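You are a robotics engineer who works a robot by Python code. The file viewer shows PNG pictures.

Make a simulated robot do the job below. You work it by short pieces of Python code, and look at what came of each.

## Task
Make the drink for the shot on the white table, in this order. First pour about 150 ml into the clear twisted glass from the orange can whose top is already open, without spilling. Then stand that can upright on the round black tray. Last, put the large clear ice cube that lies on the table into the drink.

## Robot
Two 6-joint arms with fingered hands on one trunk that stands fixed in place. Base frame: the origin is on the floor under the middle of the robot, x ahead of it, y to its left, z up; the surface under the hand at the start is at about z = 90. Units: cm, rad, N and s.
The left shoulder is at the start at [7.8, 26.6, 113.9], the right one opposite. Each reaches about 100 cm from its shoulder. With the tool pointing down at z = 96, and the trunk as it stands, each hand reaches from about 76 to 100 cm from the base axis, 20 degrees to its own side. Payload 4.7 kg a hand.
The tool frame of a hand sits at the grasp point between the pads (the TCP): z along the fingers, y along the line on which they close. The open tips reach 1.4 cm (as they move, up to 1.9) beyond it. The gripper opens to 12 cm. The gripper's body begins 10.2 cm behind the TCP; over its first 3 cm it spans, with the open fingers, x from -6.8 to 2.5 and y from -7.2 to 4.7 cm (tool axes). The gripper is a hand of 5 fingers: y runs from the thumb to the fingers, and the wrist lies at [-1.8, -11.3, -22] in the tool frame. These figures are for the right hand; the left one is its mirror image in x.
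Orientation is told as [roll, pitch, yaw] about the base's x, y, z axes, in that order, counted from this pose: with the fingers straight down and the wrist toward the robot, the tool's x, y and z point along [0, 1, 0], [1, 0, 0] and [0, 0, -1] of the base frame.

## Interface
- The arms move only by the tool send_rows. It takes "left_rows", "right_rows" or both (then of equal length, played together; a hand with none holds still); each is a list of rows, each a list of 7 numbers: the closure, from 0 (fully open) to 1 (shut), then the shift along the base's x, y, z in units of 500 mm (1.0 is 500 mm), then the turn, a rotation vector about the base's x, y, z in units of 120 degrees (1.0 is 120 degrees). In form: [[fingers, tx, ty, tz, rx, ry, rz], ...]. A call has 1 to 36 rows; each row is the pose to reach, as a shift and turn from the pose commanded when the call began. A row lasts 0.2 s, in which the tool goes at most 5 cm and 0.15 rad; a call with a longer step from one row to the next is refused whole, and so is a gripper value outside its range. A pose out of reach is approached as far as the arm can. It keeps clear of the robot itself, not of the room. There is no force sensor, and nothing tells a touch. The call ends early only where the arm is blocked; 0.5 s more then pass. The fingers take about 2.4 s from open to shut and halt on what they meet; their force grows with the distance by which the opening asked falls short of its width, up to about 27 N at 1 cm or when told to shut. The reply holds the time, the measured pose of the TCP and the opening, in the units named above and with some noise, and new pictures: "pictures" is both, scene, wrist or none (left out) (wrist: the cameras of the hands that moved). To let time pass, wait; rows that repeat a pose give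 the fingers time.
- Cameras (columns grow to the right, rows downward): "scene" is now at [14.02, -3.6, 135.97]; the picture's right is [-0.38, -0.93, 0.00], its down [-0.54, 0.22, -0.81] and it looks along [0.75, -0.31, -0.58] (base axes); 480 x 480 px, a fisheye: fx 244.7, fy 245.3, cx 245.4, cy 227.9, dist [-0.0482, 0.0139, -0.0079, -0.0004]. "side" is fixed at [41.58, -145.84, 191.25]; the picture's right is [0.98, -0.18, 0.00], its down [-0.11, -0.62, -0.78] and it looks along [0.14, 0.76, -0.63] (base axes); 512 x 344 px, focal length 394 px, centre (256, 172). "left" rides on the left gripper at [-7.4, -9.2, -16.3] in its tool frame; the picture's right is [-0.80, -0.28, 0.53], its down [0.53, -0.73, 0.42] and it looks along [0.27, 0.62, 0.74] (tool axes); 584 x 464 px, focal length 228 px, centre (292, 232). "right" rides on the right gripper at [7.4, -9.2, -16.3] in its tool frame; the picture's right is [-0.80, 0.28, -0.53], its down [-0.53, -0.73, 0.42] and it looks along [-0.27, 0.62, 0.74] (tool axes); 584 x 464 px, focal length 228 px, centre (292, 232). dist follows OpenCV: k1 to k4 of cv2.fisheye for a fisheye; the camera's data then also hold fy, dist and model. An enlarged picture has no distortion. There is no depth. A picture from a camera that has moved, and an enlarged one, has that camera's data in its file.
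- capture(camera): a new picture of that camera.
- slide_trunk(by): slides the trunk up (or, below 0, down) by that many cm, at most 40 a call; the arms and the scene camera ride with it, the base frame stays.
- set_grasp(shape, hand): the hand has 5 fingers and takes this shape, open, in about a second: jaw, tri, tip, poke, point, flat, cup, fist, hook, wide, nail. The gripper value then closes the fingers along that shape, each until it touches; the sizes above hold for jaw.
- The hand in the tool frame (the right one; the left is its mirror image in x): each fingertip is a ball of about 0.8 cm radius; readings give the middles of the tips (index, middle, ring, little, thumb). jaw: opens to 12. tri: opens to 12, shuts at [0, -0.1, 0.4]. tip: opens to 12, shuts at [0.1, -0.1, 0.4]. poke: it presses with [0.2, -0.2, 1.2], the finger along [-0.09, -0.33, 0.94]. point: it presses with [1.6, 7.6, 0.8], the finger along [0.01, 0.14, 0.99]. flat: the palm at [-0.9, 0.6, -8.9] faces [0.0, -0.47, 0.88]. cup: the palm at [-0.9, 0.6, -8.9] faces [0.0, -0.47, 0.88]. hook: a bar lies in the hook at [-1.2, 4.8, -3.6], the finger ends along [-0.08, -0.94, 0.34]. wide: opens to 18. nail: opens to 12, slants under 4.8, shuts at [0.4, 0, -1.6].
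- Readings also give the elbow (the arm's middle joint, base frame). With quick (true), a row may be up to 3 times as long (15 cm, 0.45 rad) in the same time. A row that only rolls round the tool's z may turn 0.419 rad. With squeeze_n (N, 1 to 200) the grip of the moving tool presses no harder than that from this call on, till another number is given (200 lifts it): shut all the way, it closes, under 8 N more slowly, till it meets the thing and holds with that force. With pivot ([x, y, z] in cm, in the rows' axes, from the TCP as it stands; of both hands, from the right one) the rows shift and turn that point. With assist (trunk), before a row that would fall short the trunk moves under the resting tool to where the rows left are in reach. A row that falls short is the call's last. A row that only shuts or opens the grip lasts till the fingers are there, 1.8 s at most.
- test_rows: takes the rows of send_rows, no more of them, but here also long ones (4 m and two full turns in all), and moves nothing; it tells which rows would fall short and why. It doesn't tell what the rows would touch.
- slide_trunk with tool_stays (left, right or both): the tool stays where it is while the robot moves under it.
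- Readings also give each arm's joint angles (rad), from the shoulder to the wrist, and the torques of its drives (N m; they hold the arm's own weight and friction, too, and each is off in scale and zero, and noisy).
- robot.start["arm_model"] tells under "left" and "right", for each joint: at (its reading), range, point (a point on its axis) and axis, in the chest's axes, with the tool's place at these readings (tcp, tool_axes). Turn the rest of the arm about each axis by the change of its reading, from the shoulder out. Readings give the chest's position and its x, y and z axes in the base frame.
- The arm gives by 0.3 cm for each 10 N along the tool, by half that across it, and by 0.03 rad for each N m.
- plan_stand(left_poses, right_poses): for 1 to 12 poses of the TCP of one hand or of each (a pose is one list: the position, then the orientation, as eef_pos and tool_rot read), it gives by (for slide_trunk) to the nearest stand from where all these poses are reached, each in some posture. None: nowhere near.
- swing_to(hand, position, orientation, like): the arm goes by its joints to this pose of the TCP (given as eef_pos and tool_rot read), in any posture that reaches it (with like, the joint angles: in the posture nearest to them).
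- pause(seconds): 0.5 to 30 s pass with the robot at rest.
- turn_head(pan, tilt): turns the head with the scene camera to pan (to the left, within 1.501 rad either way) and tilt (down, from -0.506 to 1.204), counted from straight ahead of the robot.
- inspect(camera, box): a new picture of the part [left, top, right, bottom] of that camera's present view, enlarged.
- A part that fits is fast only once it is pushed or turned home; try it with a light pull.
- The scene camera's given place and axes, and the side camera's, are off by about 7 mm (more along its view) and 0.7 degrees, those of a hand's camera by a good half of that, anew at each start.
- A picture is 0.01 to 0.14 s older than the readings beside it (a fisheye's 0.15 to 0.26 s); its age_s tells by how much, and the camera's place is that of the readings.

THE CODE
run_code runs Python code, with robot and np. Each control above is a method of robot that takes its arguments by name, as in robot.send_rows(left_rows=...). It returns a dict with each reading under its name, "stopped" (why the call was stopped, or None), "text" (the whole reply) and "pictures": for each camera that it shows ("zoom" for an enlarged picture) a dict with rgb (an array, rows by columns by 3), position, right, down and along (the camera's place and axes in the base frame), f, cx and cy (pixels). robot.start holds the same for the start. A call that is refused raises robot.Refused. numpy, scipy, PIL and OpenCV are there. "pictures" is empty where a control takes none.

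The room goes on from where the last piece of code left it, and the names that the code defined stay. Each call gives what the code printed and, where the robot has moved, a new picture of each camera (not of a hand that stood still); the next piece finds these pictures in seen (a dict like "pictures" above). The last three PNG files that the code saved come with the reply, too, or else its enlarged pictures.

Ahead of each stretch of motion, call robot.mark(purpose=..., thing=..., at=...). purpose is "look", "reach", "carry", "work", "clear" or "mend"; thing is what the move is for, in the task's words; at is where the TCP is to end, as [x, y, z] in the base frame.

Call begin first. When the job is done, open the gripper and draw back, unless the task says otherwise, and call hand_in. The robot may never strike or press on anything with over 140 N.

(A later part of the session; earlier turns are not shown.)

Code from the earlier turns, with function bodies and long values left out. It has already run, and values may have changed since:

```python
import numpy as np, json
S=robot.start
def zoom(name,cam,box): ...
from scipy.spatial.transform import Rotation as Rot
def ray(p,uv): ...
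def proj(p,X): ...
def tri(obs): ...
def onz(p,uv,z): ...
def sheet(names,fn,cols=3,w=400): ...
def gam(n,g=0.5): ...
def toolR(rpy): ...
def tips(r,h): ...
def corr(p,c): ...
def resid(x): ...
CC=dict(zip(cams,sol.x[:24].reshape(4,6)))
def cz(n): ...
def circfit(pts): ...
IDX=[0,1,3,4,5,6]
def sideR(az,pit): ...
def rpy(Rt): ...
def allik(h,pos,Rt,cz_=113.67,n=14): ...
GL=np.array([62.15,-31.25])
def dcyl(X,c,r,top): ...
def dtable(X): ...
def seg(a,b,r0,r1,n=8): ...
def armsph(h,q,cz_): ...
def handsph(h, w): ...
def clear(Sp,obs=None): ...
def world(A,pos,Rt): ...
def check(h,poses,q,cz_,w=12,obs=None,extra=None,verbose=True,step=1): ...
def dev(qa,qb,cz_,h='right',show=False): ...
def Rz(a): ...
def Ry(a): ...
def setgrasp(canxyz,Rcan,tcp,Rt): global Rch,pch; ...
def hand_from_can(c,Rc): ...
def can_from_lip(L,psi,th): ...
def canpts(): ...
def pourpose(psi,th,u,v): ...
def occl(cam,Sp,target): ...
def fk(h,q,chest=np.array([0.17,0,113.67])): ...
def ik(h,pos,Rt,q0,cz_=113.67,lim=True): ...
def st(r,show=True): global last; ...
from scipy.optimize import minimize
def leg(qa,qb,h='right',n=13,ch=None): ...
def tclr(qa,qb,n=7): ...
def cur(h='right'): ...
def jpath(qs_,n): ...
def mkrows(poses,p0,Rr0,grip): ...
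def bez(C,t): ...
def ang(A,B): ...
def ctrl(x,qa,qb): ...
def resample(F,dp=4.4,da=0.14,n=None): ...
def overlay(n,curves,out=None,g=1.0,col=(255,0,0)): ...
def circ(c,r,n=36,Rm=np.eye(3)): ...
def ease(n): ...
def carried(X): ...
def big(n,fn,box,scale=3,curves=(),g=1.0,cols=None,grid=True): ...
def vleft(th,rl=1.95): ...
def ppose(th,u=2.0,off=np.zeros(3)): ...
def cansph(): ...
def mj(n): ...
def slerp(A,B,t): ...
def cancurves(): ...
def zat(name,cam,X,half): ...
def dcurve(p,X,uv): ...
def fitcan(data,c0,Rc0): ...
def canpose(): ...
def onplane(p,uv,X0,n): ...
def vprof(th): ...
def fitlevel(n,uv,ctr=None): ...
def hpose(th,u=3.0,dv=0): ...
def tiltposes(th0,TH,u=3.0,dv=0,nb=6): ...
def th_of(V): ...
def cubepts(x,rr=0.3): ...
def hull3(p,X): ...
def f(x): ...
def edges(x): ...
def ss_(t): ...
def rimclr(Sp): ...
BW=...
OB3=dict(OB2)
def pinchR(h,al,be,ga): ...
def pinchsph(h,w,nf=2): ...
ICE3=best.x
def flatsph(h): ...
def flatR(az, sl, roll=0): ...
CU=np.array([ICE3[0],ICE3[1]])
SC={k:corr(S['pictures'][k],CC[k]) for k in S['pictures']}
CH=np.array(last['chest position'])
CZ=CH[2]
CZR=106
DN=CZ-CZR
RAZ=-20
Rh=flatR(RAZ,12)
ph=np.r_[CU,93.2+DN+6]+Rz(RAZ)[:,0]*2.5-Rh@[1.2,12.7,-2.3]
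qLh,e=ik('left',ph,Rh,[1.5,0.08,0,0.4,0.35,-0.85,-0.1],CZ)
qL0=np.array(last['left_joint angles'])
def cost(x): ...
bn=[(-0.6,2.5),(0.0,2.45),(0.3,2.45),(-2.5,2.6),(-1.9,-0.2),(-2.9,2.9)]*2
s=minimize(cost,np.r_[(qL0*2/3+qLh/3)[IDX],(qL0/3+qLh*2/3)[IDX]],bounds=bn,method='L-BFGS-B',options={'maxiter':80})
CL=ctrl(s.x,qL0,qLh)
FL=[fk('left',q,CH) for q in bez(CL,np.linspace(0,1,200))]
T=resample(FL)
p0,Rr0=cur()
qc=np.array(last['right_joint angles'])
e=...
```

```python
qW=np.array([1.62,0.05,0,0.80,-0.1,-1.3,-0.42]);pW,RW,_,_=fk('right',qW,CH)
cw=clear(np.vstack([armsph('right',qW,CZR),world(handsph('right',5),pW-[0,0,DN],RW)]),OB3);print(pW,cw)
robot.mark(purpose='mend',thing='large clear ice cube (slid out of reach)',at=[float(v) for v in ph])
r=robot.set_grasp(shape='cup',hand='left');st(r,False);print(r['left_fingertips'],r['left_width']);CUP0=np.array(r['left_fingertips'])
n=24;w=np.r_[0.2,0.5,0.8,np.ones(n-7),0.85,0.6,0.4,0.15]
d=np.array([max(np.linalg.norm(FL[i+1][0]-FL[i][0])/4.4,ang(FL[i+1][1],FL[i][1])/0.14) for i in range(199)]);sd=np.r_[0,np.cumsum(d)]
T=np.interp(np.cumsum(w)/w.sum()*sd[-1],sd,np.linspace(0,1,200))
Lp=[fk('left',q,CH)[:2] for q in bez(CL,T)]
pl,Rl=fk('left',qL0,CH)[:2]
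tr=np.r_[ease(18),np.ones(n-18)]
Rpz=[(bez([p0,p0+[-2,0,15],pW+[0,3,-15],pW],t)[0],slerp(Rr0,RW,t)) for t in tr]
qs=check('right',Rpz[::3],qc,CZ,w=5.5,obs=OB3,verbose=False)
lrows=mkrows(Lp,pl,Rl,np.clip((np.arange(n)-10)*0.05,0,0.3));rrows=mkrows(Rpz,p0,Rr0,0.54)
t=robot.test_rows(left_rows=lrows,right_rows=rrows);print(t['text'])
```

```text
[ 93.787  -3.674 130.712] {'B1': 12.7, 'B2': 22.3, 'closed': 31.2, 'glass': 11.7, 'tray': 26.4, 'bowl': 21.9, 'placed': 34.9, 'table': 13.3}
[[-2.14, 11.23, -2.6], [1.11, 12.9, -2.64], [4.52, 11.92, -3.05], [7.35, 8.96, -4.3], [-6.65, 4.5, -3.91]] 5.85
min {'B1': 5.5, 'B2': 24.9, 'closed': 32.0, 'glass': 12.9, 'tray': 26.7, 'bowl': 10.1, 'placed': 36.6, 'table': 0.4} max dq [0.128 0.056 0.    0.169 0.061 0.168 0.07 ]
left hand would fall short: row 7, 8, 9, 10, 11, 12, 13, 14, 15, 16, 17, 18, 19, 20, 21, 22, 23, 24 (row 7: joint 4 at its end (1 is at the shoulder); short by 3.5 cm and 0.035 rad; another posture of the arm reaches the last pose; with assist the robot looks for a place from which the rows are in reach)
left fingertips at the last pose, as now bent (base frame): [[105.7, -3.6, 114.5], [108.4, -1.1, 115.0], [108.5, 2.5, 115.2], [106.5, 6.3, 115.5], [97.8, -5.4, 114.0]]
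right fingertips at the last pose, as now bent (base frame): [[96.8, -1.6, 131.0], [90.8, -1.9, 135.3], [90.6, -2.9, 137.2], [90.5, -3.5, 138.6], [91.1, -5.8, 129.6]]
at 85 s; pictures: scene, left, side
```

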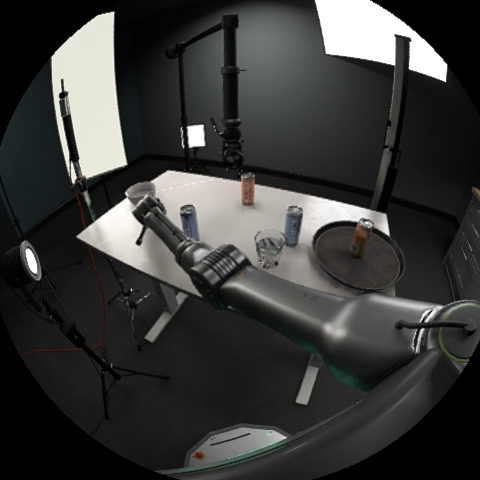

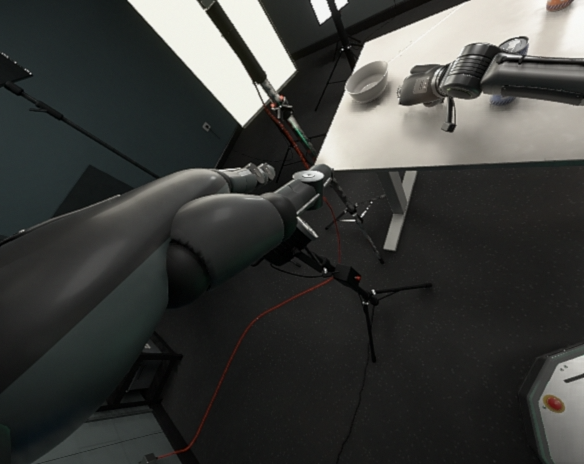

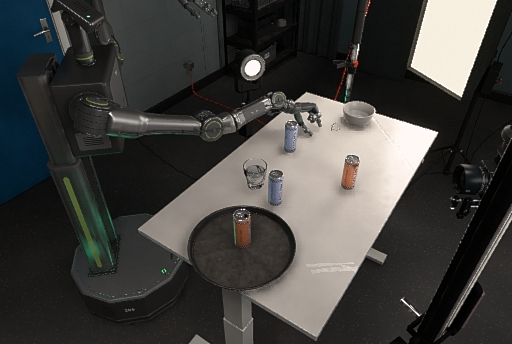

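```python
qW=np.array([1.62,0.30,0,0.80,0.1,-1.3,-0.45]);pW,RW,_,_=fk('right',qW,CH)
cw=clear(np.vstack([armsph('right',qW,CZR),world(handsph('right',5),pW-[0,0,DN],RW)]),OB3);print(pW,cw)
def wristJ(q):
    p,Rt,pts,ax=fk('left',q,CH);return np.linalg.det(np.cross(ax[[0,1,3]],pts[5]-pts[[0,1,3]]))
Tg=np.linspace(0,1,200);dj=np.array([wristJ(q) for q in bez(CL,Tg)]);i=np.where(np.diff(np.sign(dj)))[0];print(Tg[i],bez(CL,Tg[i]))
good=[]
for n in (22,23,25,26,27,28,30,32):
  for ramp in ([0.2,0.5,0.8],[0.3,0.7]):
    w=np.r_[ramp,np.ones(n-4-len(ramp)),0.85,0.6,0.4,0.15];T=np.interp(np.cumsum(w)/w.sum()*sd[-1],sd,Tg)
    Lp=[fk('left',q,CH)[:2] for q in bez(CL,T)]
    t=robot.test_rows(left_rows=mkrows(Lp,pl,Rl,0));ok='short' not in t['text'];print(n,ramp,ok,t['text'][:0 if ok else 40],T[np.abs(T-Tg[i[0]]).argsort()[:2]])
    if ok: good.append((n,T))
Pp=leg(qL0,qLh,'left',ch=CH);print(np.round(Pp[:4],1),Pp[4].round(0).tolist())
```

```text
[ 95.874 -19.668 135.749] {'B1': 19.2, 'B2': 15.9, 'closed': 20.1, 'glass': 10.0, 'tray': 21.2, 'bowl': 30.8, 'placed': 25.9, 'table': 15.4}
[0.106] [[ 0.557  1.924  0.     2.086  1.832 -1.208  0.641]]
22 [0.2, 0.5, 0.8] False left hand would fall short: row 6, 7, 8, [0.109 0.051]
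22 [0.3, 0.7] False left hand would fall short: row 6, 7, 8, [0.14  0.071]
23 [0.2, 0.5, 0.8] False left hand would fall short: row 6, 7, 8, [0.103 0.048]
23 [0.3, 0.7] False left hand would fall short: row 6, 7, 8, [0.133 0.067]
25 [0.2, 0.5, 0.8] False left hand would fall short: row 7, 8, 9, [0.094 0.154]
25 [0.3, 0.7] False left hand would fall short: row 7, 8, 9, [0.121 0.061]
26 [0.2, 0.5, 0.8] False left hand would fall short: row 7, 8, 9, [0.09  0.147]
26 [0.3, 0.7] False left hand would fall short: row 7, 8, 9, [0.116 0.058]
27 [0.2, 0.5, 0.8] False left hand would fall short: row 7, 8, 9, [0.086 0.141]
27 [0.3, 0.7] False left hand would fall short: row 7, 8, 9, [0.112 0.056]
28 [0.2, 0.5, 0.8] False left hand would fall short: row 8, 9, 10 [0.082 0.136]
28 [0.3, 0.7] False left hand would fall short: row 7, 8, 9, [0.107 0.054]
30 [0.2, 0.5, 0.8] False left hand would fall short: row 8, 9, 10 [0.126 0.076]
30 [0.3, 0.7] False left hand would fall short: row 8, 9, 10 [0.099 0.147]
32 [0.2, 0.5, 0.8] False left hand would fall short: row 9, 10, 1 [0.117 0.071]
32 [0.3, 0.7] False left hand would fall short: row 8, 9, 10 [0.093 0.137]
[ 37.8 116.5   1.6   0. ] [[44.0, 41.0, 131.0], [50.0, 45.0, 135.0], [55.0, 49.0, 139.0], [60.0, 54.0, 141.0], [65.0, 58.0, 141.0], [71.0, 60.0, 139.0], [78.0, 60.0, 135.0], [85.0, 57.0, 131.0], [91.0, 51.0, 126.0], [96.0, 41.0, 121.0], [99.0, 29.0, 117.0], [100.0, 16.0, 113.0], [97.0, 2.0, 109.0]]
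at 85 s; pictures: scene, side
```

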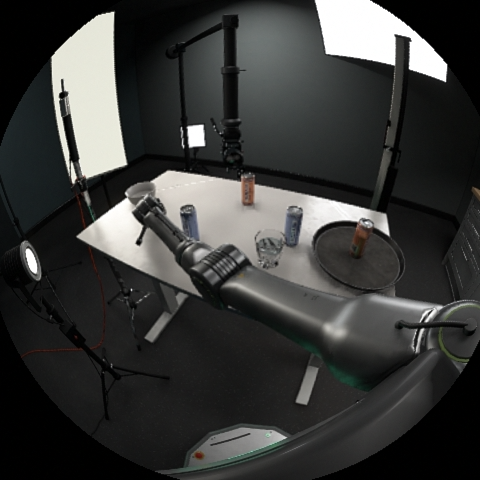

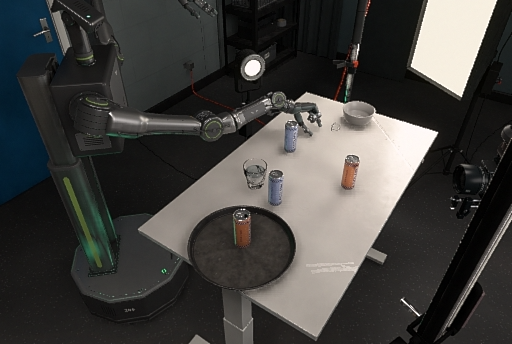

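```python
done=False
for tv in (0.45,0.38,0.3,0.22):
    qv=bez(CL,tv)[0];lg=leg(qL0,qv,'left',ch=CH);pv,Rv,_,_=fk('left',qv,CH);print(tv,qv.round(2),pv.round(0),np.round(lg[:4],1),lg[4][:,2].min())
    if lg[0]>14: continue
    try:
        r=robot.swing_to(hand='left',position=[float(v) for v in pv],orientation=[float(v) for v in rpy(Rv)],like=[float(v) for v in qv]);st(r,False);done=True
        print(r['stopped'],r['left_joint angles'],r['left_eef_pos'],r['chest position']);break
    except robot.Refused as e: print('refused',e)
if done and np.abs(np.array(last['left_joint angles'])-qv).max()<0.1:
    n=18;w=np.r_[0.25,0.6,0.85,np.ones(n-7),0.85,0.6,0.4,0.15];s0=np.interp(tv,Tg,sd)
    T=np.interp(s0+np.cumsum(w)/w.sum()*(sd[-1]-s0),sd,Tg);Lp=[fk('left',q,CH)[:2] for q in bez(CL,T)]
    p0,Rr0=cur();pl,Rl=cur('left')
    tr=np.r_[ease(17),1]
    Rpz=[(bez([p0,p0+[-2,0,16],pW+[-1,7,-13],pW],t)[0],slerp(Rr0,RW,t)) for t in tr]
    qs=check('right',Rpz,np.array(last['right_joint angles']),CZ,w=5.5,obs=OB3,verbose=False)
    md=[]
    for (pr,Rr_),qr,(pl_,Rl_),ql in zip(Rpz,qs,Lp,bez(CL,T)):
        A=np.vstack([armsph('right',qr,CZ),world(handsph('right',5.5),pr,Rr_)]);B=np.vstack([armsph('left',ql,CZ),world(flatsph('left'),pl_,Rl_)])
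        md.append((np.linalg.norm(A[:,None,:3]-B[None,:,:3],axis=2)-A[:,3:]-B[None,:,3]).min())
    print('arm to arm',np.round(md,1))
    lrows=mkrows(Lp,pl,Rl,np.clip((np.arange(n)-4)*0.05,0,0.3));rrows=mkrows(Rpz,p0,Rr0,0.54)
    t=robot.test_rows(left_rows=lrows,right_rows=rrows);print(t['text'])
    if 'short' not in t['text'] and min(md)>3:
        r=st(robot.send_rows(left_rows=lrows,right_rows=rrows));print({k:r[k] for k in r if k.startswith('left')})
```

```text
0.45 [ 1.03  0.91  0.    1.81  1.09 -1.66  0.43] [ 70.  34. 126.] [ 8.7 34.3  0.5  0. ] 126.14473678068921
refused it found no way there; nothing moved
0.38 [ 0.94  1.06  0.    1.88  1.22 -1.62  0.49] [ 66.  38. 125.] [ 6.7 27.8  0.4  0. ] 125.2482510470898
refused it found no way there; nothing moved
0.3 [ 0.84  1.27  0.    1.96  1.39 -1.54  0.56] [ 61.  42. 125.] [ 4.7 20.9  0.3  0. ] 124.79532688964235
None [-0.229, 2.552, 0.0, 1.887, -0.009, 0.264, 2.576] [61.43, 41.58, 124.53] [0.52, 0.23, 121.66]
at 90 s; pictures: scene, left, side
```

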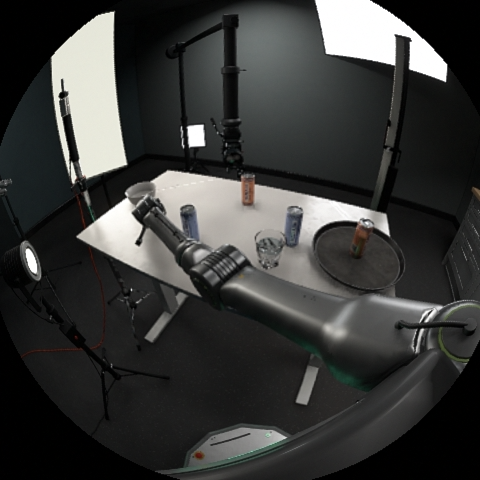

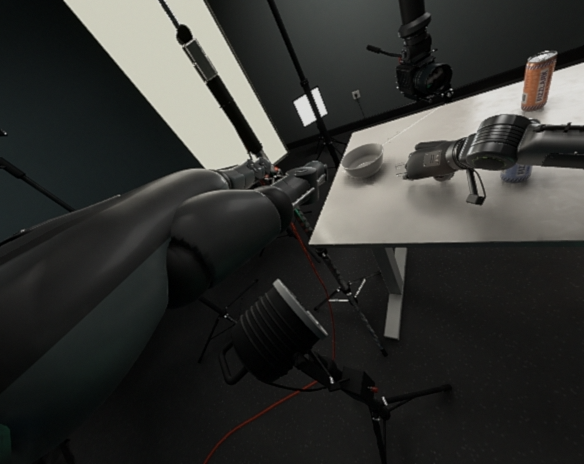

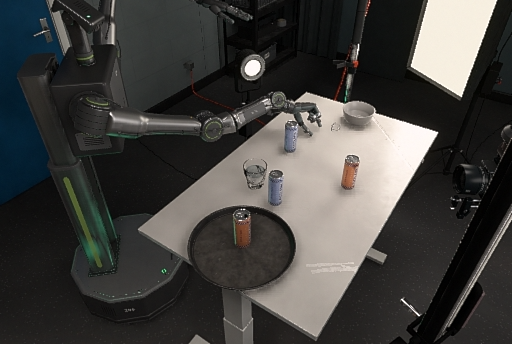

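```python
qL1=np.array(last['left_joint angles']);CH=np.array(last['chest position'])
p,Rt,pts,_=fk('left',qL1,CH);print(p,last['left_eef_pos'],np.degrees(ang(Rt,cur('left')[1])),pts[3],last['left_elbow'])
print(last['text'][:1500])
for q in allik('left',*cur('left'),CZ,n=30): print(q.round(2),fk('left',q,CH)[2][3].round(0))
zoom('side_room','side',[100,0,330,155]);zoom('scene_room','scene',[0,120,160,330])
sheet([gam('side_room'),gam('scene_room')],'a.png',2)
```

```text
[ 61.096  41.554 124.817] [61.43, 41.58, 124.53] 0.17038723922855292 [ 16.068  51.088 155.862] [15.67, 50.74, 155.9]
time_s: 89.5
left_eef_pos: [61.43, 41.58, 124.53]
left_tool_rot: [-0.148, -0.23, -0.175]
left_width: 5.9
left_shape: cup
left_fingertips: [[-2.3, 11.57, -3.22], [1.12, 13.02, -2.76], [4.54, 11.88, -3.15], [7.67, 9.05, -4.69], [-6.38, 4.83, -4.1]]
left_joint angles: [-0.229, 2.552, 0.0, 1.887, -0.009, 0.264, 2.576]
left_joint torques: [15.03, 14.48, -0.54, -6.97, 0.41, -1.11, -0.17]
left_elbow: [15.67, 50.74, 155.9]
right_eef_pos: [95.94, -0.43, 92.06]
right_tool_rot: [-0.708, -0.159, 0.684]
right_width: 5.51
right_shape: tip
right_fingertips: [[-0.02, 3.57, 0.49], [-1.08, -0.41, -5.61], [-3.01, -0.8, -6.61], [-4.23, -0.92, -7.39], [0.06, -3.72, 0.31]]
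right_joint angles: [1.194, -0.134, 0.0, 0.602, -0.367, -0.757, -0.271]
right_joint torques: [30.61, 4.89, 0.1, 8.85, -0.45, 2.0, 0.15]
right_elbow: [46.19, -12.26, 107.15]
trunk travel left (down, up): [-69.4, 24.6]
chest position: [0.52, 0.23, 121.66]
chest axes: [[1.0, 0.0, -0.0045], [0.0, 1.0, -0.002], [0.0045, 0.002, 1.0]]
head pan, tilt: [-0.386, 0.616]
[ 0.84  1.25  0.    1.93 -1.77  1.54 -2.6 ] [ 30.  64. 119.]
[ 0.84  1.25  0.    1.93  1.37 -1.54  0.54] [ 30.  64. 119.]
side_room (344, 512, 3) 875.5 347.0 381.7
scene_room (480, 480, 3) 111.9 239.8 239.8
at 90 s; pictures: a.png
```

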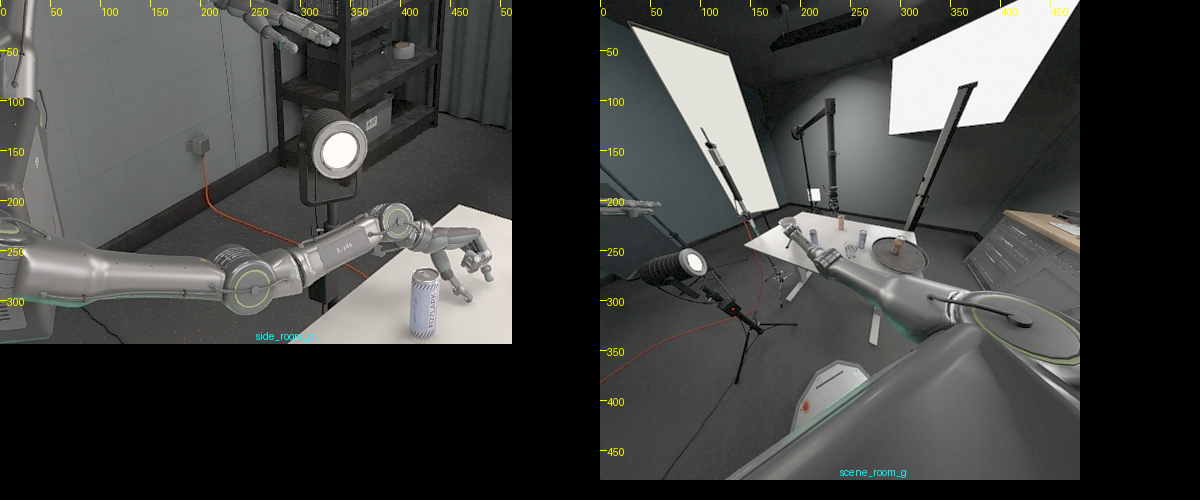

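```python
def legfull(qa,qb,n=13):
    F=[fk('left',qa*(1-t)+qb*t,CH) for t in np.linspace(0,1,n)];Pp=np.array([f[0] for f in F]);t=np.linspace(0,1,n)[:,None]
    dv=np.linalg.norm(Pp-(Pp[0]*(1-t)+Pp[-1]*t),axis=1).max();lo=min(Pp[0,2],Pp[-1,2])
    return dv,np.linalg.norm(np.diff(Pp,axis=0),axis=1).sum(),sum(ang(F[i+1][1],F[i][1]) for i in range(n-1)),lo-Pp[:,2].min(),min(min(f[2][3][2],f[2][5][2]) for f in F)-lo,Pp
def cost(x):
    q=np.zeros(7);q[IDX]=x;a=legfull(qL1,q);b=legfull(q,qLh,7)
    return a[1]+0.6*b[1]+12*(a[2]+b[2])+5*max(0,a[0]-15)**2+5*max(0,a[3]-2)**2+5*max(0,5-a[4])**2+5*max(0,121-a[5][:,2].min())**2
bn=[(0.2,2.3),(0.3,1.15),(0.9,2.4),(-0.5,2.2),(-1.85,-0.35),(-1.0,2.8)]
res=[]
for x in ([1.3,1.1,1.9,1.0,-1.6,0.5],[1.4,1.1,1.9,1.2,-1.7,1.5],[1.3,1.1,2.2,0.5,-1.0,2.0]):
    s=minimize(cost,x,bounds=bn,method='L-BFGS-B',options={'maxiter':60});q=np.zeros(7);q[IDX]=s.x;res.append((s.fun,q))
    print(round(s.fun,1),q.round(2),fk('left',q,CH)[0].round(0),np.round(legfull(qL1,q)[:5],1),np.round(legfull(q,qLh)[:5],1))
qv=min(res,key=lambda t:t[0])[1];pv,Rv,_,_=fk('left',qv,CH)
print(legfull(qL1,qv)[5].round(0).tolist())
for q in allik('left',pv,Rv,CZ,n=40): print(q.round(2))
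def ikfree(seed): return ik('left',pv,Rv,seed,CZ,lim=False)
print(ikfree([0.3,2.6,0,qv[3],0,0.5,2.5]))
```

```text
135.9 [ 1.43  1.15  0.    2.4   0.66 -1.66  0.79] [ 51.  30. 158.] [15.3 48.2  1.5  0.   4.4] [22.7 88.5  1.2  0.   9.6]
135.9 [ 1.43  1.15  0.    2.4   0.66 -1.66  0.79] [ 51.  30. 158.] [15.3 48.2  1.5  0.   4.4] [22.7 88.5  1.2  0.   9.6]
135.9 [ 1.43  1.15  0.    2.4   0.66 -1.66  0.79] [ 51.  30. 158.] [15.3 48.2  1.5  0.   4.4] [22.7 88.5  1.2  0.   9.6]
[[61.0, 42.0, 125.0], [63.0, 42.0, 131.0], [63.0, 42.0, 137.0], [63.0, 43.0, 142.0], [62.0, 44.0, 147.0], [61.0, 45.0, 151.0], [60.0, 45.0, 153.0], [58.0, 45.0, 155.0], [57.0, 43.0, 156.0], [56.0, 41.0, 157.0], [55.0, 38.0, 158.0], [53.0, 34.0, 158.0], [51.0, 30.0, 158.0]]
[ 1.42  1.16  0.    2.39  0.66 -1.64  0.79]
[ 1.42  1.16  0.    2.39 -2.48  1.64 -2.35]
(array([ 0.457,  2.658,  0.   ,  2.337, -3.053,  0.764,  5.638]), np.float64(2.1487021912017766e-05))
at 90 s; pictures: none, as the robot has not moved
```

```python
bn=[(0.2,2.3),(0.3,1.62),(0.9,2.4),(-0.5,2.3),(-1.85,-0.35),(-1.0,2.8)]
def cost(x):
    q=np.zeros(7);q[IDX]=x;a=legfull(qL1,q);b=legfull(q,qLh,7)
    return a[1]+0.7*b[1]+12*(a[2]+b[2])+5*max(0,a[0]-15)**2+5*max(0,a[3]-2)**2+5*max(0,5-a[4])**2+5*max(0,121-a[5][:,2].min())**2
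res=[]
for x in ([0.7,1.6,2.0,1.6,-1.3,0.6],[0.8,1.6,1.8,1.2,-1.5,1.2],[0.6,1.6,1.7,0.8,-1.0,2.0]):
    s=minimize(cost,x,bounds=bn,method='L-BFGS-B',options={'maxiter':60});q=np.zeros(7);q[IDX]=s.x;res.append((s.fun,q))
    print(round(s.fun,1),q.round(2),fk('left',q,CH)[0].round(0),np.round(legfull(qL1,q)[:5],1),np.round(legfull(q,qLh)[:5],1))
qv=min(res,key=lambda t:t[0])[1];pv,Rv,_,_=fk('left',qv,CH)
print(legfull(qL1,qv)[5].round(0).tolist())
for q in allik('left',pv,Rv,CZ,n=40): print(q.round(2))
LAMP=np.array([[74.7,46.5,103,9],[71,53,105,9]])
print(min((np.linalg.norm(world(flatsph('left'),*fk('left',qL1*(1-t)+qv*t,CH)[:2])[:,None,:3]-LAMP[None,:,:3],axis=2)-10.5).min() for t in np.linspace(0,1,13)))
```

```text
115.1 [ 0.77  1.62  0.    2.4   0.88 -1.22  1.26] [ 56.  39. 137.] [10.2 25.   1.   0.   4.6] [29.4 89.5  1.2  0.   7. ]
115.1 [ 0.77  1.62  0.    2.4   0.88 -1.22  1.26] [ 56.  39. 137.] [10.2 25.   1.   0.   4.6] [29.4 89.5  1.2  0.   7. ]
115.1 [ 0.77  1.62  0.    2.4   0.88 -1.22  1.26] [ 56.  39. 137.] [10.2 25.   1.   0.   4.6] [29.4 89.5  1.2  0.   7. ]
[[61.0, 42.0, 125.0], [62.0, 41.0, 128.0], [63.0, 42.0, 132.0], [63.0, 42.0, 135.0], [63.0, 43.0, 137.0], [62.0, 43.0, 139.0], [62.0, 44.0, 140.0], [61.0, 44.0, 141.0], [60.0, 44.0, 141.0], [59.0, 43.0, 140.0], [59.0, 42.0, 140.0], [58.0, 41.0, 139.0], [56.0, 39.0, 137.0]]
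[ 0.76  1.62  0.    2.39  0.88 -1.22  1.25]
[ 0.32  2.22  0.    2.37  0.55 -0.7   1.93]
[ 0.32  2.22  0.    2.37 -2.59  0.7  -1.21]
[ 0.77  1.61  0.    2.39 -2.26  1.22 -1.9 ]
15.110162819370753
at 90 s; pictures: none, as the robot has not moved
```

```python
robot.mark(purpose='mend',thing='large clear ice cube (slid out of reach)',at=[float(v) for v in ph])
try:
    r=robot.swing_to(hand='left',position=[float(v) for v in pv],orientation=[float(v) for v in rpy(Rv)],like=[float(v) for v in qv]);st(r,False)
    print(r['stopped'],r['left_joint angles'],r['left_eef_pos'],r['left_elbow'],r['chest position'])
except robot.Refused as e: print('refused',e)
qL2=np.array(last['left_joint angles'])
if qL2[1]<1.8:
    def cost(x):
        Q=bez(ctrl(x,qL2,qLh),np.linspace(0,1,17));F=[fk('left',q,CH) for q in Q];Pp=np.array([f[0] for f in F])
        d=np.linalg.norm(np.diff(Pp,axis=0),axis=1);a=np.array([ang(F[i+1][1],F[i][1]) for i in range(16)])
        pen=(np.maximum(0,np.interp(Pp[:,1],[8,25],[108,122])-Pp[:,2])**2).sum()+(np.maximum(0,Q[:,5]+0.45)**2).sum()*100
        return np.sqrt(16*(d**2).sum())+18*np.sqrt(16*(a**2).sum())+5*np.sqrt(16*(np.diff(Q,axis=0)**2).sum())+3*pen
    bn=[(-0.6,2.5),(0.0,1.5),(0.3,2.45),(-2.5,2.6),(-1.9,-0.2),(-2.9,2.9)]*2
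    s=minimize(cost,np.r_[(qL2*2/3+qLh/3)[IDX],(qL2/3+qLh*2/3)[IDX]],bounds=bn,method='L-BFGS-B',options={'maxiter':80});CL=ctrl(s.x,qL2,qLh)
    FL=[fk('left',q,CH) for q in bez(CL,Tg)]
    d=np.array([max(np.linalg.norm(FL[i+1][0]-FL[i][0])/4.4,ang(FL[i+1][1],FL[i][1])/0.14) for i in range(199)]);sd=np.r_[0,np.cumsum(d)]
    n=int(np.ceil(sd[-1]))+6;w=np.r_[0.25,0.6,0.85,np.ones(n-7),0.85,0.6,0.4,0.15]
    T=np.interp(np.cumsum(w)/w.sum()*sd[-1],sd,Tg);QL=bez(CL,T);Lp=[fk('left',q,CH)[:2] for q in QL]
    p0,Rr0=cur();pl,Rl=cur('left');tr=np.r_[ease(17),np.ones(n-17)]
    Rpz=[(bez([p0,p0+[-2,0,16],pW+[-1,7,-13],pW],t)[0],slerp(Rr0,RW,t)) for t in tr]
    qs=check('right',Rpz,np.array(last['right_joint angles']),CZ,w=5.5,obs=OB3,verbose=False)
    md=[];lc=[]
    for (pr,Rr_),qr,(pl_,Rl_),ql in zip(Rpz,qs,Lp,QL):
        A=np.vstack([armsph('right',qr,CZ),world(handsph('right',5.5),pr,Rr_)]);B=np.vstack([armsph('left',ql,CZ),world(flatsph('left'),pl_,Rl_)])
        md.append((np.linalg.norm(A[:,None,:3]-B[None,:,:3],axis=2)-A[:,3:]-B[None,:,3]).min())
        lc.append(min(min(clear(B,OB3).values()),(np.linalg.norm(B[:,None,:3]-LAMP[None,:,:3],axis=2)-9-B[:,3:]).min()))
    print(n,'arm to arm',np.round(md,1),'left clear',np.round(lc,0));print([p.round(0).tolist() for p,_ in Lp[::2]])
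    lrows=mkrows(Lp,pl,Rl,np.clip((np.arange(n)-6)*0.05,0,0.3));rrows=mkrows(Rpz,p0,Rr0,0.54)
    t=robot.test_rows(left_rows=lrows,right_rows=rrows);print(t['text'])
```

```text
None [0.353, 2.204, 0.0, 2.379, 0.592, -0.726, 1.885] [56.46, 38.97, 137.37] [5.97, 61.22, 147.51] [0.48, 0.27, 121.72]
at 93 s; pictures: scene, left, side
```

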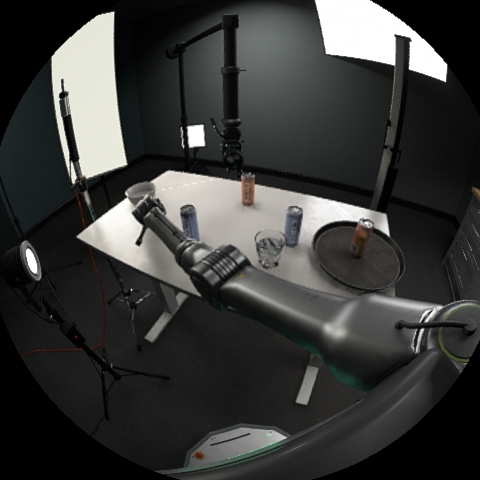

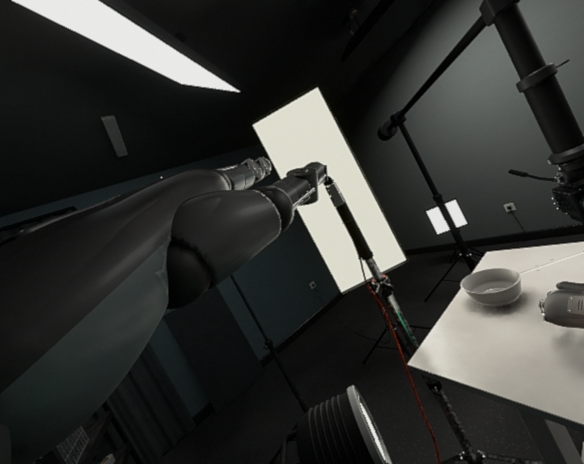

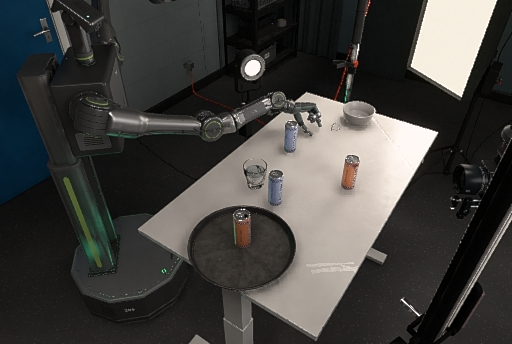

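```python
pl,Rl=cur('left');pm,Rm=fk('left',qL2,CH)[:2]
def foldJ2(q):
    a=np.linspace(1.6,2.2,61);d=[wristJ(np.r_[q[0],x,q[2:]]) for x in a];return float(np.interp(0,*(zip(*sorted(zip(d,a))))))
qF=np.array([0.55,1.92,0,2.35,0.72,-0.95,1.6]);qF[1]=foldJ2(qF);print(qF)
qA=np.array([0.8,1.55,0,2.25,0.9,-1.25,1.15])
rest=[fk('left',q,CH)[:2] for q in bez([qA,[1.1,0.9,0,2.1,0.9,-1.6,0.6],[1.35,0.4,0,1.4,0.5,-1.5,0.1],qLh],np.linspace(0,1,16)[1:])]
_,_,ptsF,axF=fk('left',qF,CH);nrm=np.cross(np.cross(axF[0],ptsF[5]-ptsF[0]),np.cross(axF[3],ptsF[5]-ptsF[3]));nrm/=np.linalg.norm(nrm)
if nrm@(ptsF[5]-fk('left',qA,CH)[2][5])<0: nrm=-nrm
print('outward',nrm,nrm@(ptsF[5]-fk('left',qA,CH)[2][5]),nrm@(ptsF[5]-fk('left',qL2,CH)[2][5]))
def crosspath(over,n1,n2):
    A=[fk('left',qL2+(qF-qL2)*t,CH)[:2] for t in np.linspace(0,1,n1+1)[1:]];A[-1]=(A[-1][0]+nrm*over,A[-1][1])
    return A+[fk('left',qF+(qA-qF)*t,CH)[:2] for t in np.linspace(0,1,n2+1)[1:]]+rest
for over in (-0.2,0,0.1,0.2,0.35,0.5,0.8,1.2,2.0):
    s=''
    for n1,n2 in ((2,2),(3,3),(4,6),(6,8)):
        t=robot.test_rows(left_rows=mkrows(crosspath(over,n1,n2),pm,Rm,0))['text'];k=t.split('\n')[0]
        s+=' | '+('OK' if 'short' not in k else k[28:62])
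    print(over,s)
```

```text
[ 0.55  1.92  0.    2.35  0.72 -0.95  1.6 ]
outward [-0.679  0.713 -0.177] 1.8338719040882085 0.9979257671534298
-0.2  | row 7, 8, 9, 10, 11, 12, 13, 14, 1 | row 9, 10, 11, 12, 13, 14, 15, 16, | row 13, 14, 15, 16, 17, 18, 19, 20 | row 17, 18, 19, 20, 21, 22, 23, 24
0  | row 7, 8, 9, 10, 11, 12, 13, 14, 1 | OK | OK | OK
0.1  | OK | OK | OK | OK
0.2  | OK | row 3 (row 3: the arm can't take t | row 4 (row 4: the arm can't take t | OK
0.35  | row 2 (row 2: the arm can't take t | row 3 (row 3: the arm can't take t | row 4 (row 4: the arm can't take t | row 6 (row 6: the arm can't take t
0.5  | row 2 (row 2: the arm can't take t | row 3 (row 3: the arm can't take t | row 4 (row 4: the arm can't take t | row 6 (row 6: the arm can't take t
0.8  | row 2 (row 2: the arm can't take t | row 3 (row 3: the arm can't take t | row 4 (row 4: the arm can't take t | row 6 (row 6: the arm can't take t
1.2  | row 2 (row 2: the arm can't take t | row 3 (row 3: the arm can't take t | row 4 (row 4: the arm can't take t | row 6 (row 6: the arm can't take t
2.0  | row 2 (row 2: the arm can't take t | row 3, 9, 10, 11, 12, 13, 14, 15,  | row 4 (row 4: the arm can't take t | row 6 (row 6: the arm can't take t
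at 93 s; pictures: scene, side
```

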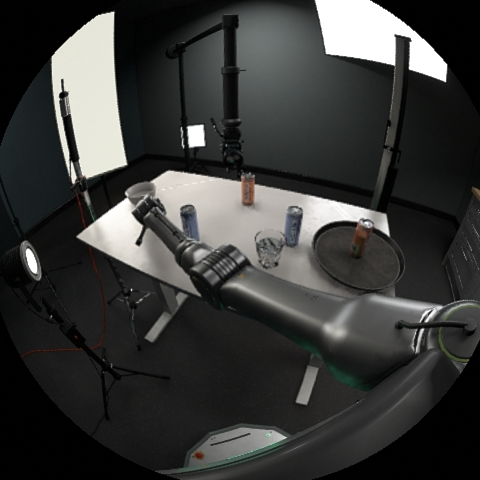

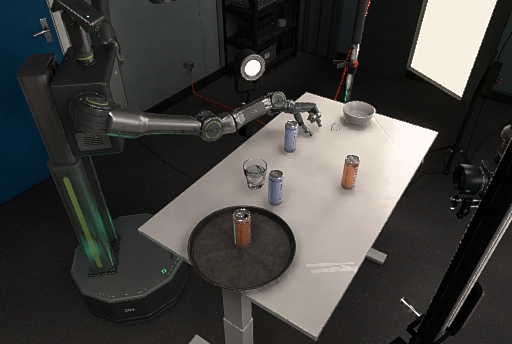

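```python
Lp=crosspath(0.1,7,9)[:16]
p0,Rr0=cur();tr=ease(16)
Rpz=[(bez([p0,p0+[-2,0,16],pW+[-1,7,-13],pW],t)[0],slerp(Rr0,RW,t)) for t in tr]
qs=check('right',Rpz,np.array(last['right_joint angles']),CZ,w=5.5,obs=OB3,verbose=False)
lrows=mkrows(Lp,pm,Rm,0);rrows=mkrows(Rpz,p0,Rr0,0.54)
print(np.linalg.norm(np.diff(np.array(rrows)[:,1:4],axis=0),axis=1).max()*50,Lp[-1][0])
t=robot.test_rows(left_rows=mkrows(crosspath(0.1,7,9),pm,Rm,0));print(t['text'][:80])
if 'short' not in t['text'] and np.linalg.norm(np.diff(np.array(rrows)[:,1:4],axis=0),axis=1).max()*50<4.95:
    r=st(robot.send_rows(left_rows=lrows,right_rows=rrows));print({k:r[k] for k in r if k.startswith('left')},qA)
```

```text
min {'B1': 5.6, 'B2': 21.0, 'closed': 27.3, 'glass': 12.1, 'tray': 25.8, 'bowl': 10.0, 'placed': 31.7, 'table': 0.3} max dq [0.05  0.053 0.    0.084 0.05  0.08  0.029]
4.642969144316817 [ 59.871  42.899 138.831]
every row is in reach
left fingertips at the last pose, as now bent (base frame)
{'stopped': None, 'time_s': 97.2, 'right_eef_pos': [95.7, -19.68, 135.92], 'right_tool_rot': [-0.652, -0.278, 0.529], 'right_width': 5.5, 'right_fingertips': [[-0.02, 3.57, 0.49], [-1.08, -0.41, -5.61], [-3.01, -0.8, -6.61], [-4.23, -0.92, -7.39], [0.06, -3.72, 0.31]], 'right_joint angles': [1.627, 0.3, 0.0, 0.812, 0.098, -1.318, -0.445], 'right_joint torques': [31.89, 12.68, 0.2, 6.73, -0.26, 2.43, 0.1], 'right_elbow': [51.74, -24.43, 129.3], "right joints allow a turn about the tool's z of": [1.222, -0.349], 'chest position': [0.56, 0.34, 121.62]}
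{'left_eef_pos': [60.06, 42.96, 138.47], 'left_tool_rot': [-0.242, -0.805, 0.239], 'left_width': 5.9, 'left_shape': 'cup', 'left_fingertips': [[-2.3, 11.57, -3.22], [1.12, 13.02, -2.76], [4.54, 11.88, -3.15], [7.67, 9.05, -4.69], [-6.38, 4.83, -4.1]], 'left_joint angles': [0.798, 1.555, 0.0, 2.25, 0.902, -1.246, 1.157], 'left_joint torques': [15.52, 17.28, -0.11, -3.77, -2.41, 0.88, -0.17], 'left_elbow': [20.4, 67.25, 127.73], "left joints allow a turn about the tool's z of": [0.524, -0.524]} [ 0.8   1.55  0.    2.25  0.9  -1.25  1.15]
at 97 s; pictures: scene, right, left, side
```

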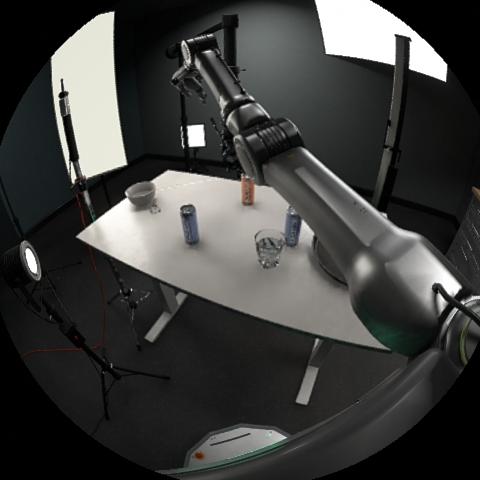

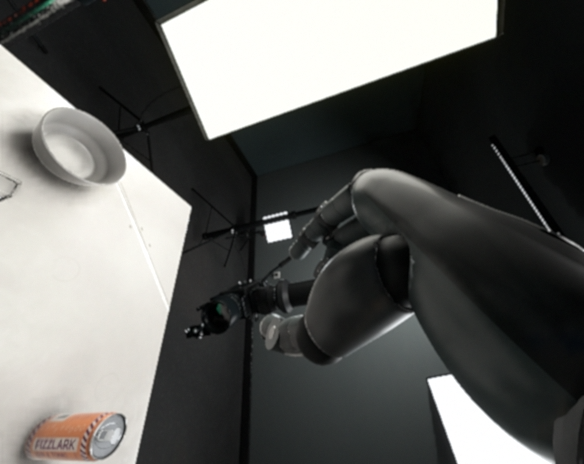

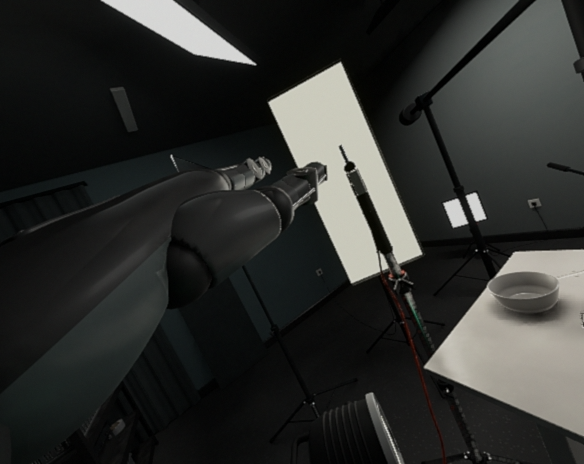

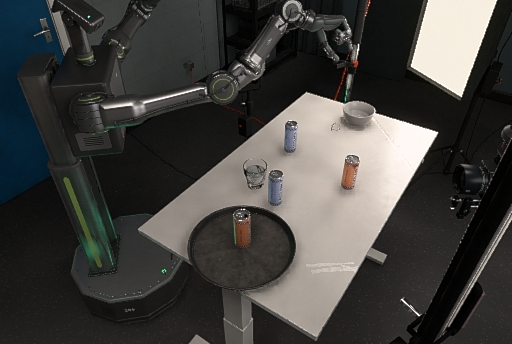

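```python
zat('scene_k','scene',np.r_[CU+[5,2],93],28);zat('side_k','side',np.r_[CU+[5,2],93],26)
qL3=np.array(last['left_joint angles']);CH=np.array(last['chest position'])
def cost(x):
    Q=bez(ctrl(x,qL3,qLh),np.linspace(0,1,17));F=[fk('left',q,CH) for q in Q];Pp=np.array([f[0] for f in F])
    d=np.linalg.norm(np.diff(Pp,axis=0),axis=1);a=np.array([ang(F[i+1][1],F[i][1]) for i in range(16)])
    pen=(np.maximum(0,np.interp(Pp[:,1],[8,25],[108,122])-Pp[:,2])**2).sum()+(np.maximum(0,Q[:,5]+0.45)**2).sum()*100
    return np.sqrt(16*(d**2).sum())+18*np.sqrt(16*(a**2).sum())+5*np.sqrt(16*(np.diff(Q,axis=0)**2).sum())+3*pen
bn=[(-0.6,2.5),(0.0,1.5),(0.3,2.45),(-2.5,2.6),(-1.9,-0.2),(-2.9,2.9)]*2
s=minimize(cost,np.r_[(qL3*2/3+qLh/3)[IDX],(qL3/3+qLh*2/3)[IDX]],bounds=bn,method='L-BFGS-B',options={'maxiter':80});CL=ctrl(s.x,qL3,qLh)
FL=[fk('left',q,CH) for q in bez(CL,Tg)]
d=np.array([max(np.linalg.norm(FL[i+1][0]-FL[i][0])/4.4,ang(FL[i+1][1],FL[i][1])/0.14) for i in range(199)]);sd=np.r_[0,np.cumsum(d)]
n=int(np.ceil(sd[-1]))+5;w=np.r_[0.25,0.6,0.85,np.ones(n-7),0.85,0.6,0.4,0.15]
QL=bez(CL,np.interp(np.cumsum(w)/w.sum()*sd[-1],sd,Tg));Lp=[fk('left',q,CH)[:2] for q in QL]
A=np.vstack([armsph('right',np.array(last['right_joint angles']),CZ),world(handsph('right',5.5),*cur())]);md=[];lc=[]
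for (pl_,Rl_),ql in zip(Lp,QL):
    B=np.vstack([armsph('left',ql,CZ),world(flatsph('left'),pl_,Rl_)])
    md.append((np.linalg.norm(A[:,None,:3]-B[None,:,:3],axis=2)-A[:,3:]-B[None,:,3]).min())
    lc.append(min(min(clear(B,OB3).values()),(np.linalg.norm(B[:,None,:3]-LAMP[None,:,:3],axis=2)-9-B[:,3:]).min()))
print(n,min(md),min(lc))
lrows=mkrows(Lp,*cur('left'),np.clip((np.arange(n)-2)*0.05,0,0.3))
t=robot.test_rows(left_rows=lrows);print(t['text'])
def stl(r):
    st(r,False);print({k:r[k] for k in r if k in('stopped','time_s','chest position') or k.startswith('left')});return r
if 'short' not in t['text'] and min(md)>5 and min(lc)>5:
    r=stl(robot.send_rows(left_rows=lrows));print(tips(last,'left'))
    zat('side_l','side',tips(last,'left')[1]-[9,-3,0],42);zat('scene_l','scene',tips(last,'left')[1]-[9,-3,0],45)
    sheet([overlay('side_l',[tips(last,'left')],g=0.6),overlay('scene_l',[tips(last,'left')],g=0.6),overlay('scene_k',[edges(ICE3),circ(BW,7.3)]),overlay('side_k',[edges(ICE3),circ(BW,7.3)])],'a.png',2)
```

```text
scene_k (480, 480, 3) 1656.1 957.1 438.7
side_k (344, 512, 3) 2609.6 -329.5 509.4
20 18.039723868958404 11.94990591898576
every row is in reach
left fingertips at the last pose, as now bent (base frame): [[106.0, -3.7, 115.4], [108.5, -1.0, 115.4], [108.5, 2.6, 115.4], [106.8, 6.7, 116.2], [98.2, -5.2, 114.4]]
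{'stopped': None, 'time_s': 102.3, 'left_eef_pos': [97.11, 2.19, 109.22], 'left_tool_rot': [-0.002, -0.282, -0.35], 'left_width': 4.63, 'left_shape': 'cup', 'left_fingertips': [[-2.18, 10.77, -2.19], [1.08, 11.55, -1.13], [4.4, 10.95, -2.12], [7.41, 8.36, -3.68], [-6.43, 4.95, -4.05]], 'left_joint angles': [1.422, 0.096, 0.0, 0.616, 0.316, -1.031, -0.033], 'left_joint torques': [35.15, 10.3, -0.56, 6.16, 0.09, 1.48, -0.14], 'left_elbow': [51.31, 18.66, 118.07], "left joints allow a turn about the tool's z of": [0.175, -0.698], 'chest position': [0.84, -0.03, 121.57]}
[[105.508  -3.191 114.325]
 [107.607  -0.49  113.517]
 [107.948   2.922 114.295]
 [106.238   6.754 115.067]
 [ 98.312  -5.085 114.5  ]]
side_l (344, 512, 3) 1615.5 -20.4 540.6
scene_l (480, 480, 3) 878.8 710.0 511.2
at 102 s; pictures: scene, left, side, a.png
```

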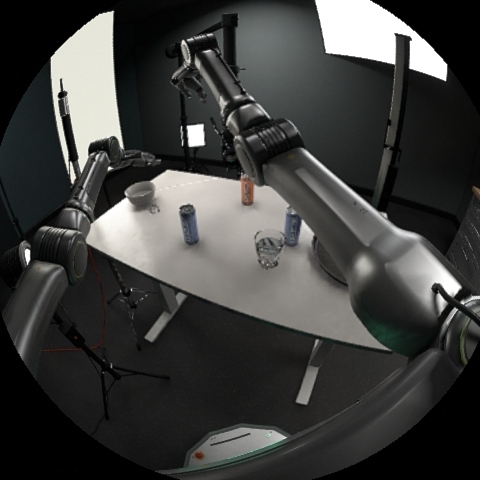

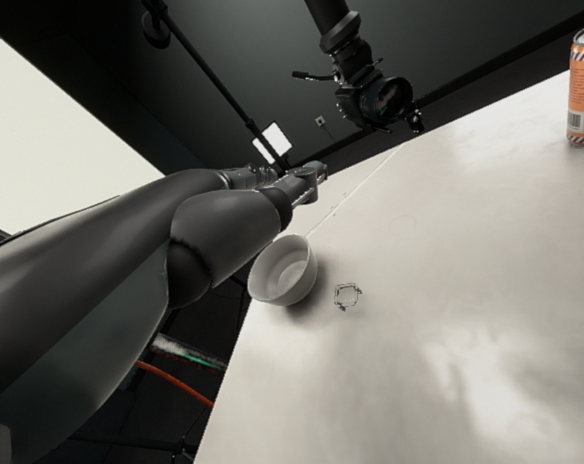

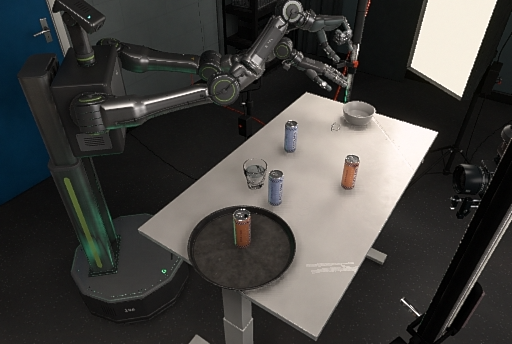

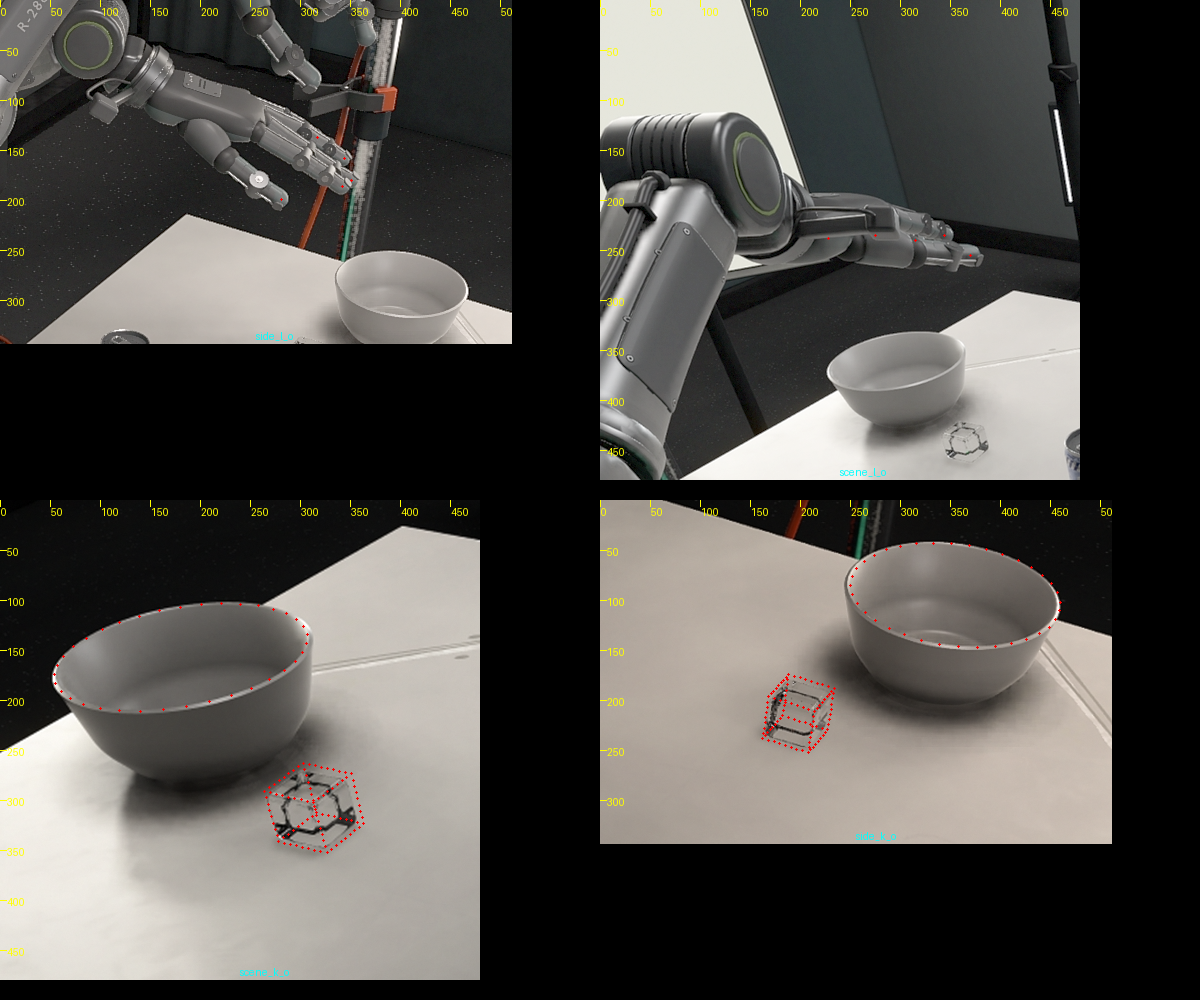

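```python
A=np.vstack([armsph('right',np.array(last['right_joint angles']),CZR),world(handsph('right',5.5),cur()[0]-[0,0,DN],cur()[1])]);print('right after slide',clear(A,OB3))
OB3['bowl']=(BW[:2],7.5,96.9)
B=np.vstack([armsph('left',np.array(last['left_joint angles']),CZR),world(flatsph('left'),cur('left')[0]-[0,0,DN],cur('left')[1])]);print('left after slide',clear(B,OB3))
robot.mark(purpose='mend',thing='draw the large clear ice cube back into reach',at=[98.0,1.0,90.0])
r=stl(robot.slide_trunk(by=-15.6));CH=np.array(r['chest position']);CZ=CH[2]
TIP6=np.array([[-2.1,9.9,-1.2],[1.05,9.7,0.2],[4.3,9.8,-1.1],[7.2,7.6,-2.7],[-6.4,5.0,-4.0]])
def rakepose(T,az,sl,roll,ahead,z):
    Rt=flatR(az,sl,roll);m=(T[1]+T[2])/2;return np.r_[CU+Rz(0)[:2,0]*ahead,z]-Rt@m,Rt
qc=np.array(last['left_joint angles'])
for az,sl,roll in ((-20,0,-12),(-20,-4,-12),(-16,-2,-15),(-16,-2,15)):
    p,Rt=rakepose(TIP6,az,sl,roll,4.0,92.4);q,e=ik('left',p,Rt,qc,CZ)
    print(az,sl,roll,q.round(2),round(e,2),'wrist',(p+Rt@[1.8,-11.3,-22]).round(1),'cam',(p+Rt@[-7.4,-9.2,-16.3]).round(1));print((p+TIP6@Rt.T).round(1).tolist(),clear(armsph('left',q,CZ),OB3))
    print(robot.test_rows(left_rows=mkrows([(p,Rt)],*cur('left'),0.6))['text'].split('\n')[0])
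```

```text
right after slide {'B1': 19.2, 'B2': 16.0, 'closed': 20.0, 'glass': 10.2, 'tray': 21.3, 'bowl': 30.8, 'placed': 25.9, 'table': 15.5}
left after slide {'B1': 7.0, 'B2': 39.8, 'closed': 32.4, 'glass': 30.9, 'tray': 50.5, 'bowl': 3.0, 'placed': 62.0, 'table': 8.3}
{'stopped': None, 'time_s': 105.0, 'left_eef_pos': [97.15, 2.18, 93.68], 'left_tool_rot': [-0.002, -0.282, -0.35], 'left_width': 4.63, 'left_shape': 'cup', 'left_fingertips': [[-2.18, 10.77, -2.19], [1.08, 11.55, -1.13], [4.4, 10.95, -2.12], [7.41, 8.36, -3.68], [-6.43, 4.95, -4.05]], 'left_joint angles': [1.422, 0.096, 0.0, 0.614, 0.316, -1.031, -0.033], 'left_joint torques': [34.87, 9.79, -0.5, 5.68, 0.08, 1.55, -0.07], 'left_elbow': [50.97, 18.75, 102.59], 'chest position': [0.7, 0.04, 106.14]}
-20 0 -12 [ 1.49  0.07  0.    0.12  0.74 -0.45 -0.28] 0.12 wrist [ 83.   10.5 101.5] cam [83.9 -0.3 99.4]
[[107.9, -4.5, 94.1], [109.3, -2.0, 92.2], [110.0, 1.4, 92.6], [108.4, 5.1, 92.4], [101.1, -6.5, 95.2]] {'B1': 13.6, 'B2': 47.4, 'closed': 40.0, 'glass': 35.9, 'tray': 53.2, 'bowl': 17.6, 'placed': 65.5, 'table': 4.0}
every row is in reach
-20 -4 -12 [ 1.37  0.07  0.    0.34  0.64 -0.47 -0.2 ] 0.0 wrist [82.4 10.7 99.4] cam [83.5 -0.1 97.7]
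[[107.7, -4.4, 94.1], [109.3, -2.0, 92.2], [109.9, 1.4, 92.6], [108.4, 5.1, 92.2], [101.0, -6.4, 94.7]] {'B1': 13.6, 'B2': 47.4, 'closed': 40.1, 'glass': 36.2, 'tray': 53.6, 'bowl': 17.8, 'placed': 66.7, 'table': 2.5}
every row is in reach
-16 -2 -15 [ 1.38  0.05  0.    0.36  0.48 -0.5   0.03] 0.0 wrist [ 82.1   9.2 100.4] cam [83.8 -1.7 99. ]
[[108.1, -4.5, 94.3], [109.4, -2.0, 92.3], [109.8, 1.4, 92.5], [108.1, 5.0, 92.1], [101.5, -6.8, 95.4]] {'B1': 12.4, 'B2': 46.0, 'closed': 38.9, 'glass': 34.8, 'tray': 52.9, 'bowl': 18.0, 'placed': 66.0, 'table': 3.2}
every row is in reach
-16 -2 15 [ 1.39 -0.01  0.    0.37 -0.11 -0.51  0.09] 0.0 wrist [80.9  4.6 99.9] cam [83.3 -4.2 93.8]
[[108.1, -4.8, 91.9], [109.5, -1.7, 91.4], [109.7, 1.2, 93.4], [107.8, 4.5, 94.4], [101.5, -7.3, 90.7]] {'B1': 8.5, 'B2': 41.3, 'closed': 36.3, 'glass': 30.6, 'tray': 50.0, 'bowl': 18.8, 'placed': 63.0, 'table': 2.8}
every row is in reach
at 105 s; pictures: scene, right, left, side
```

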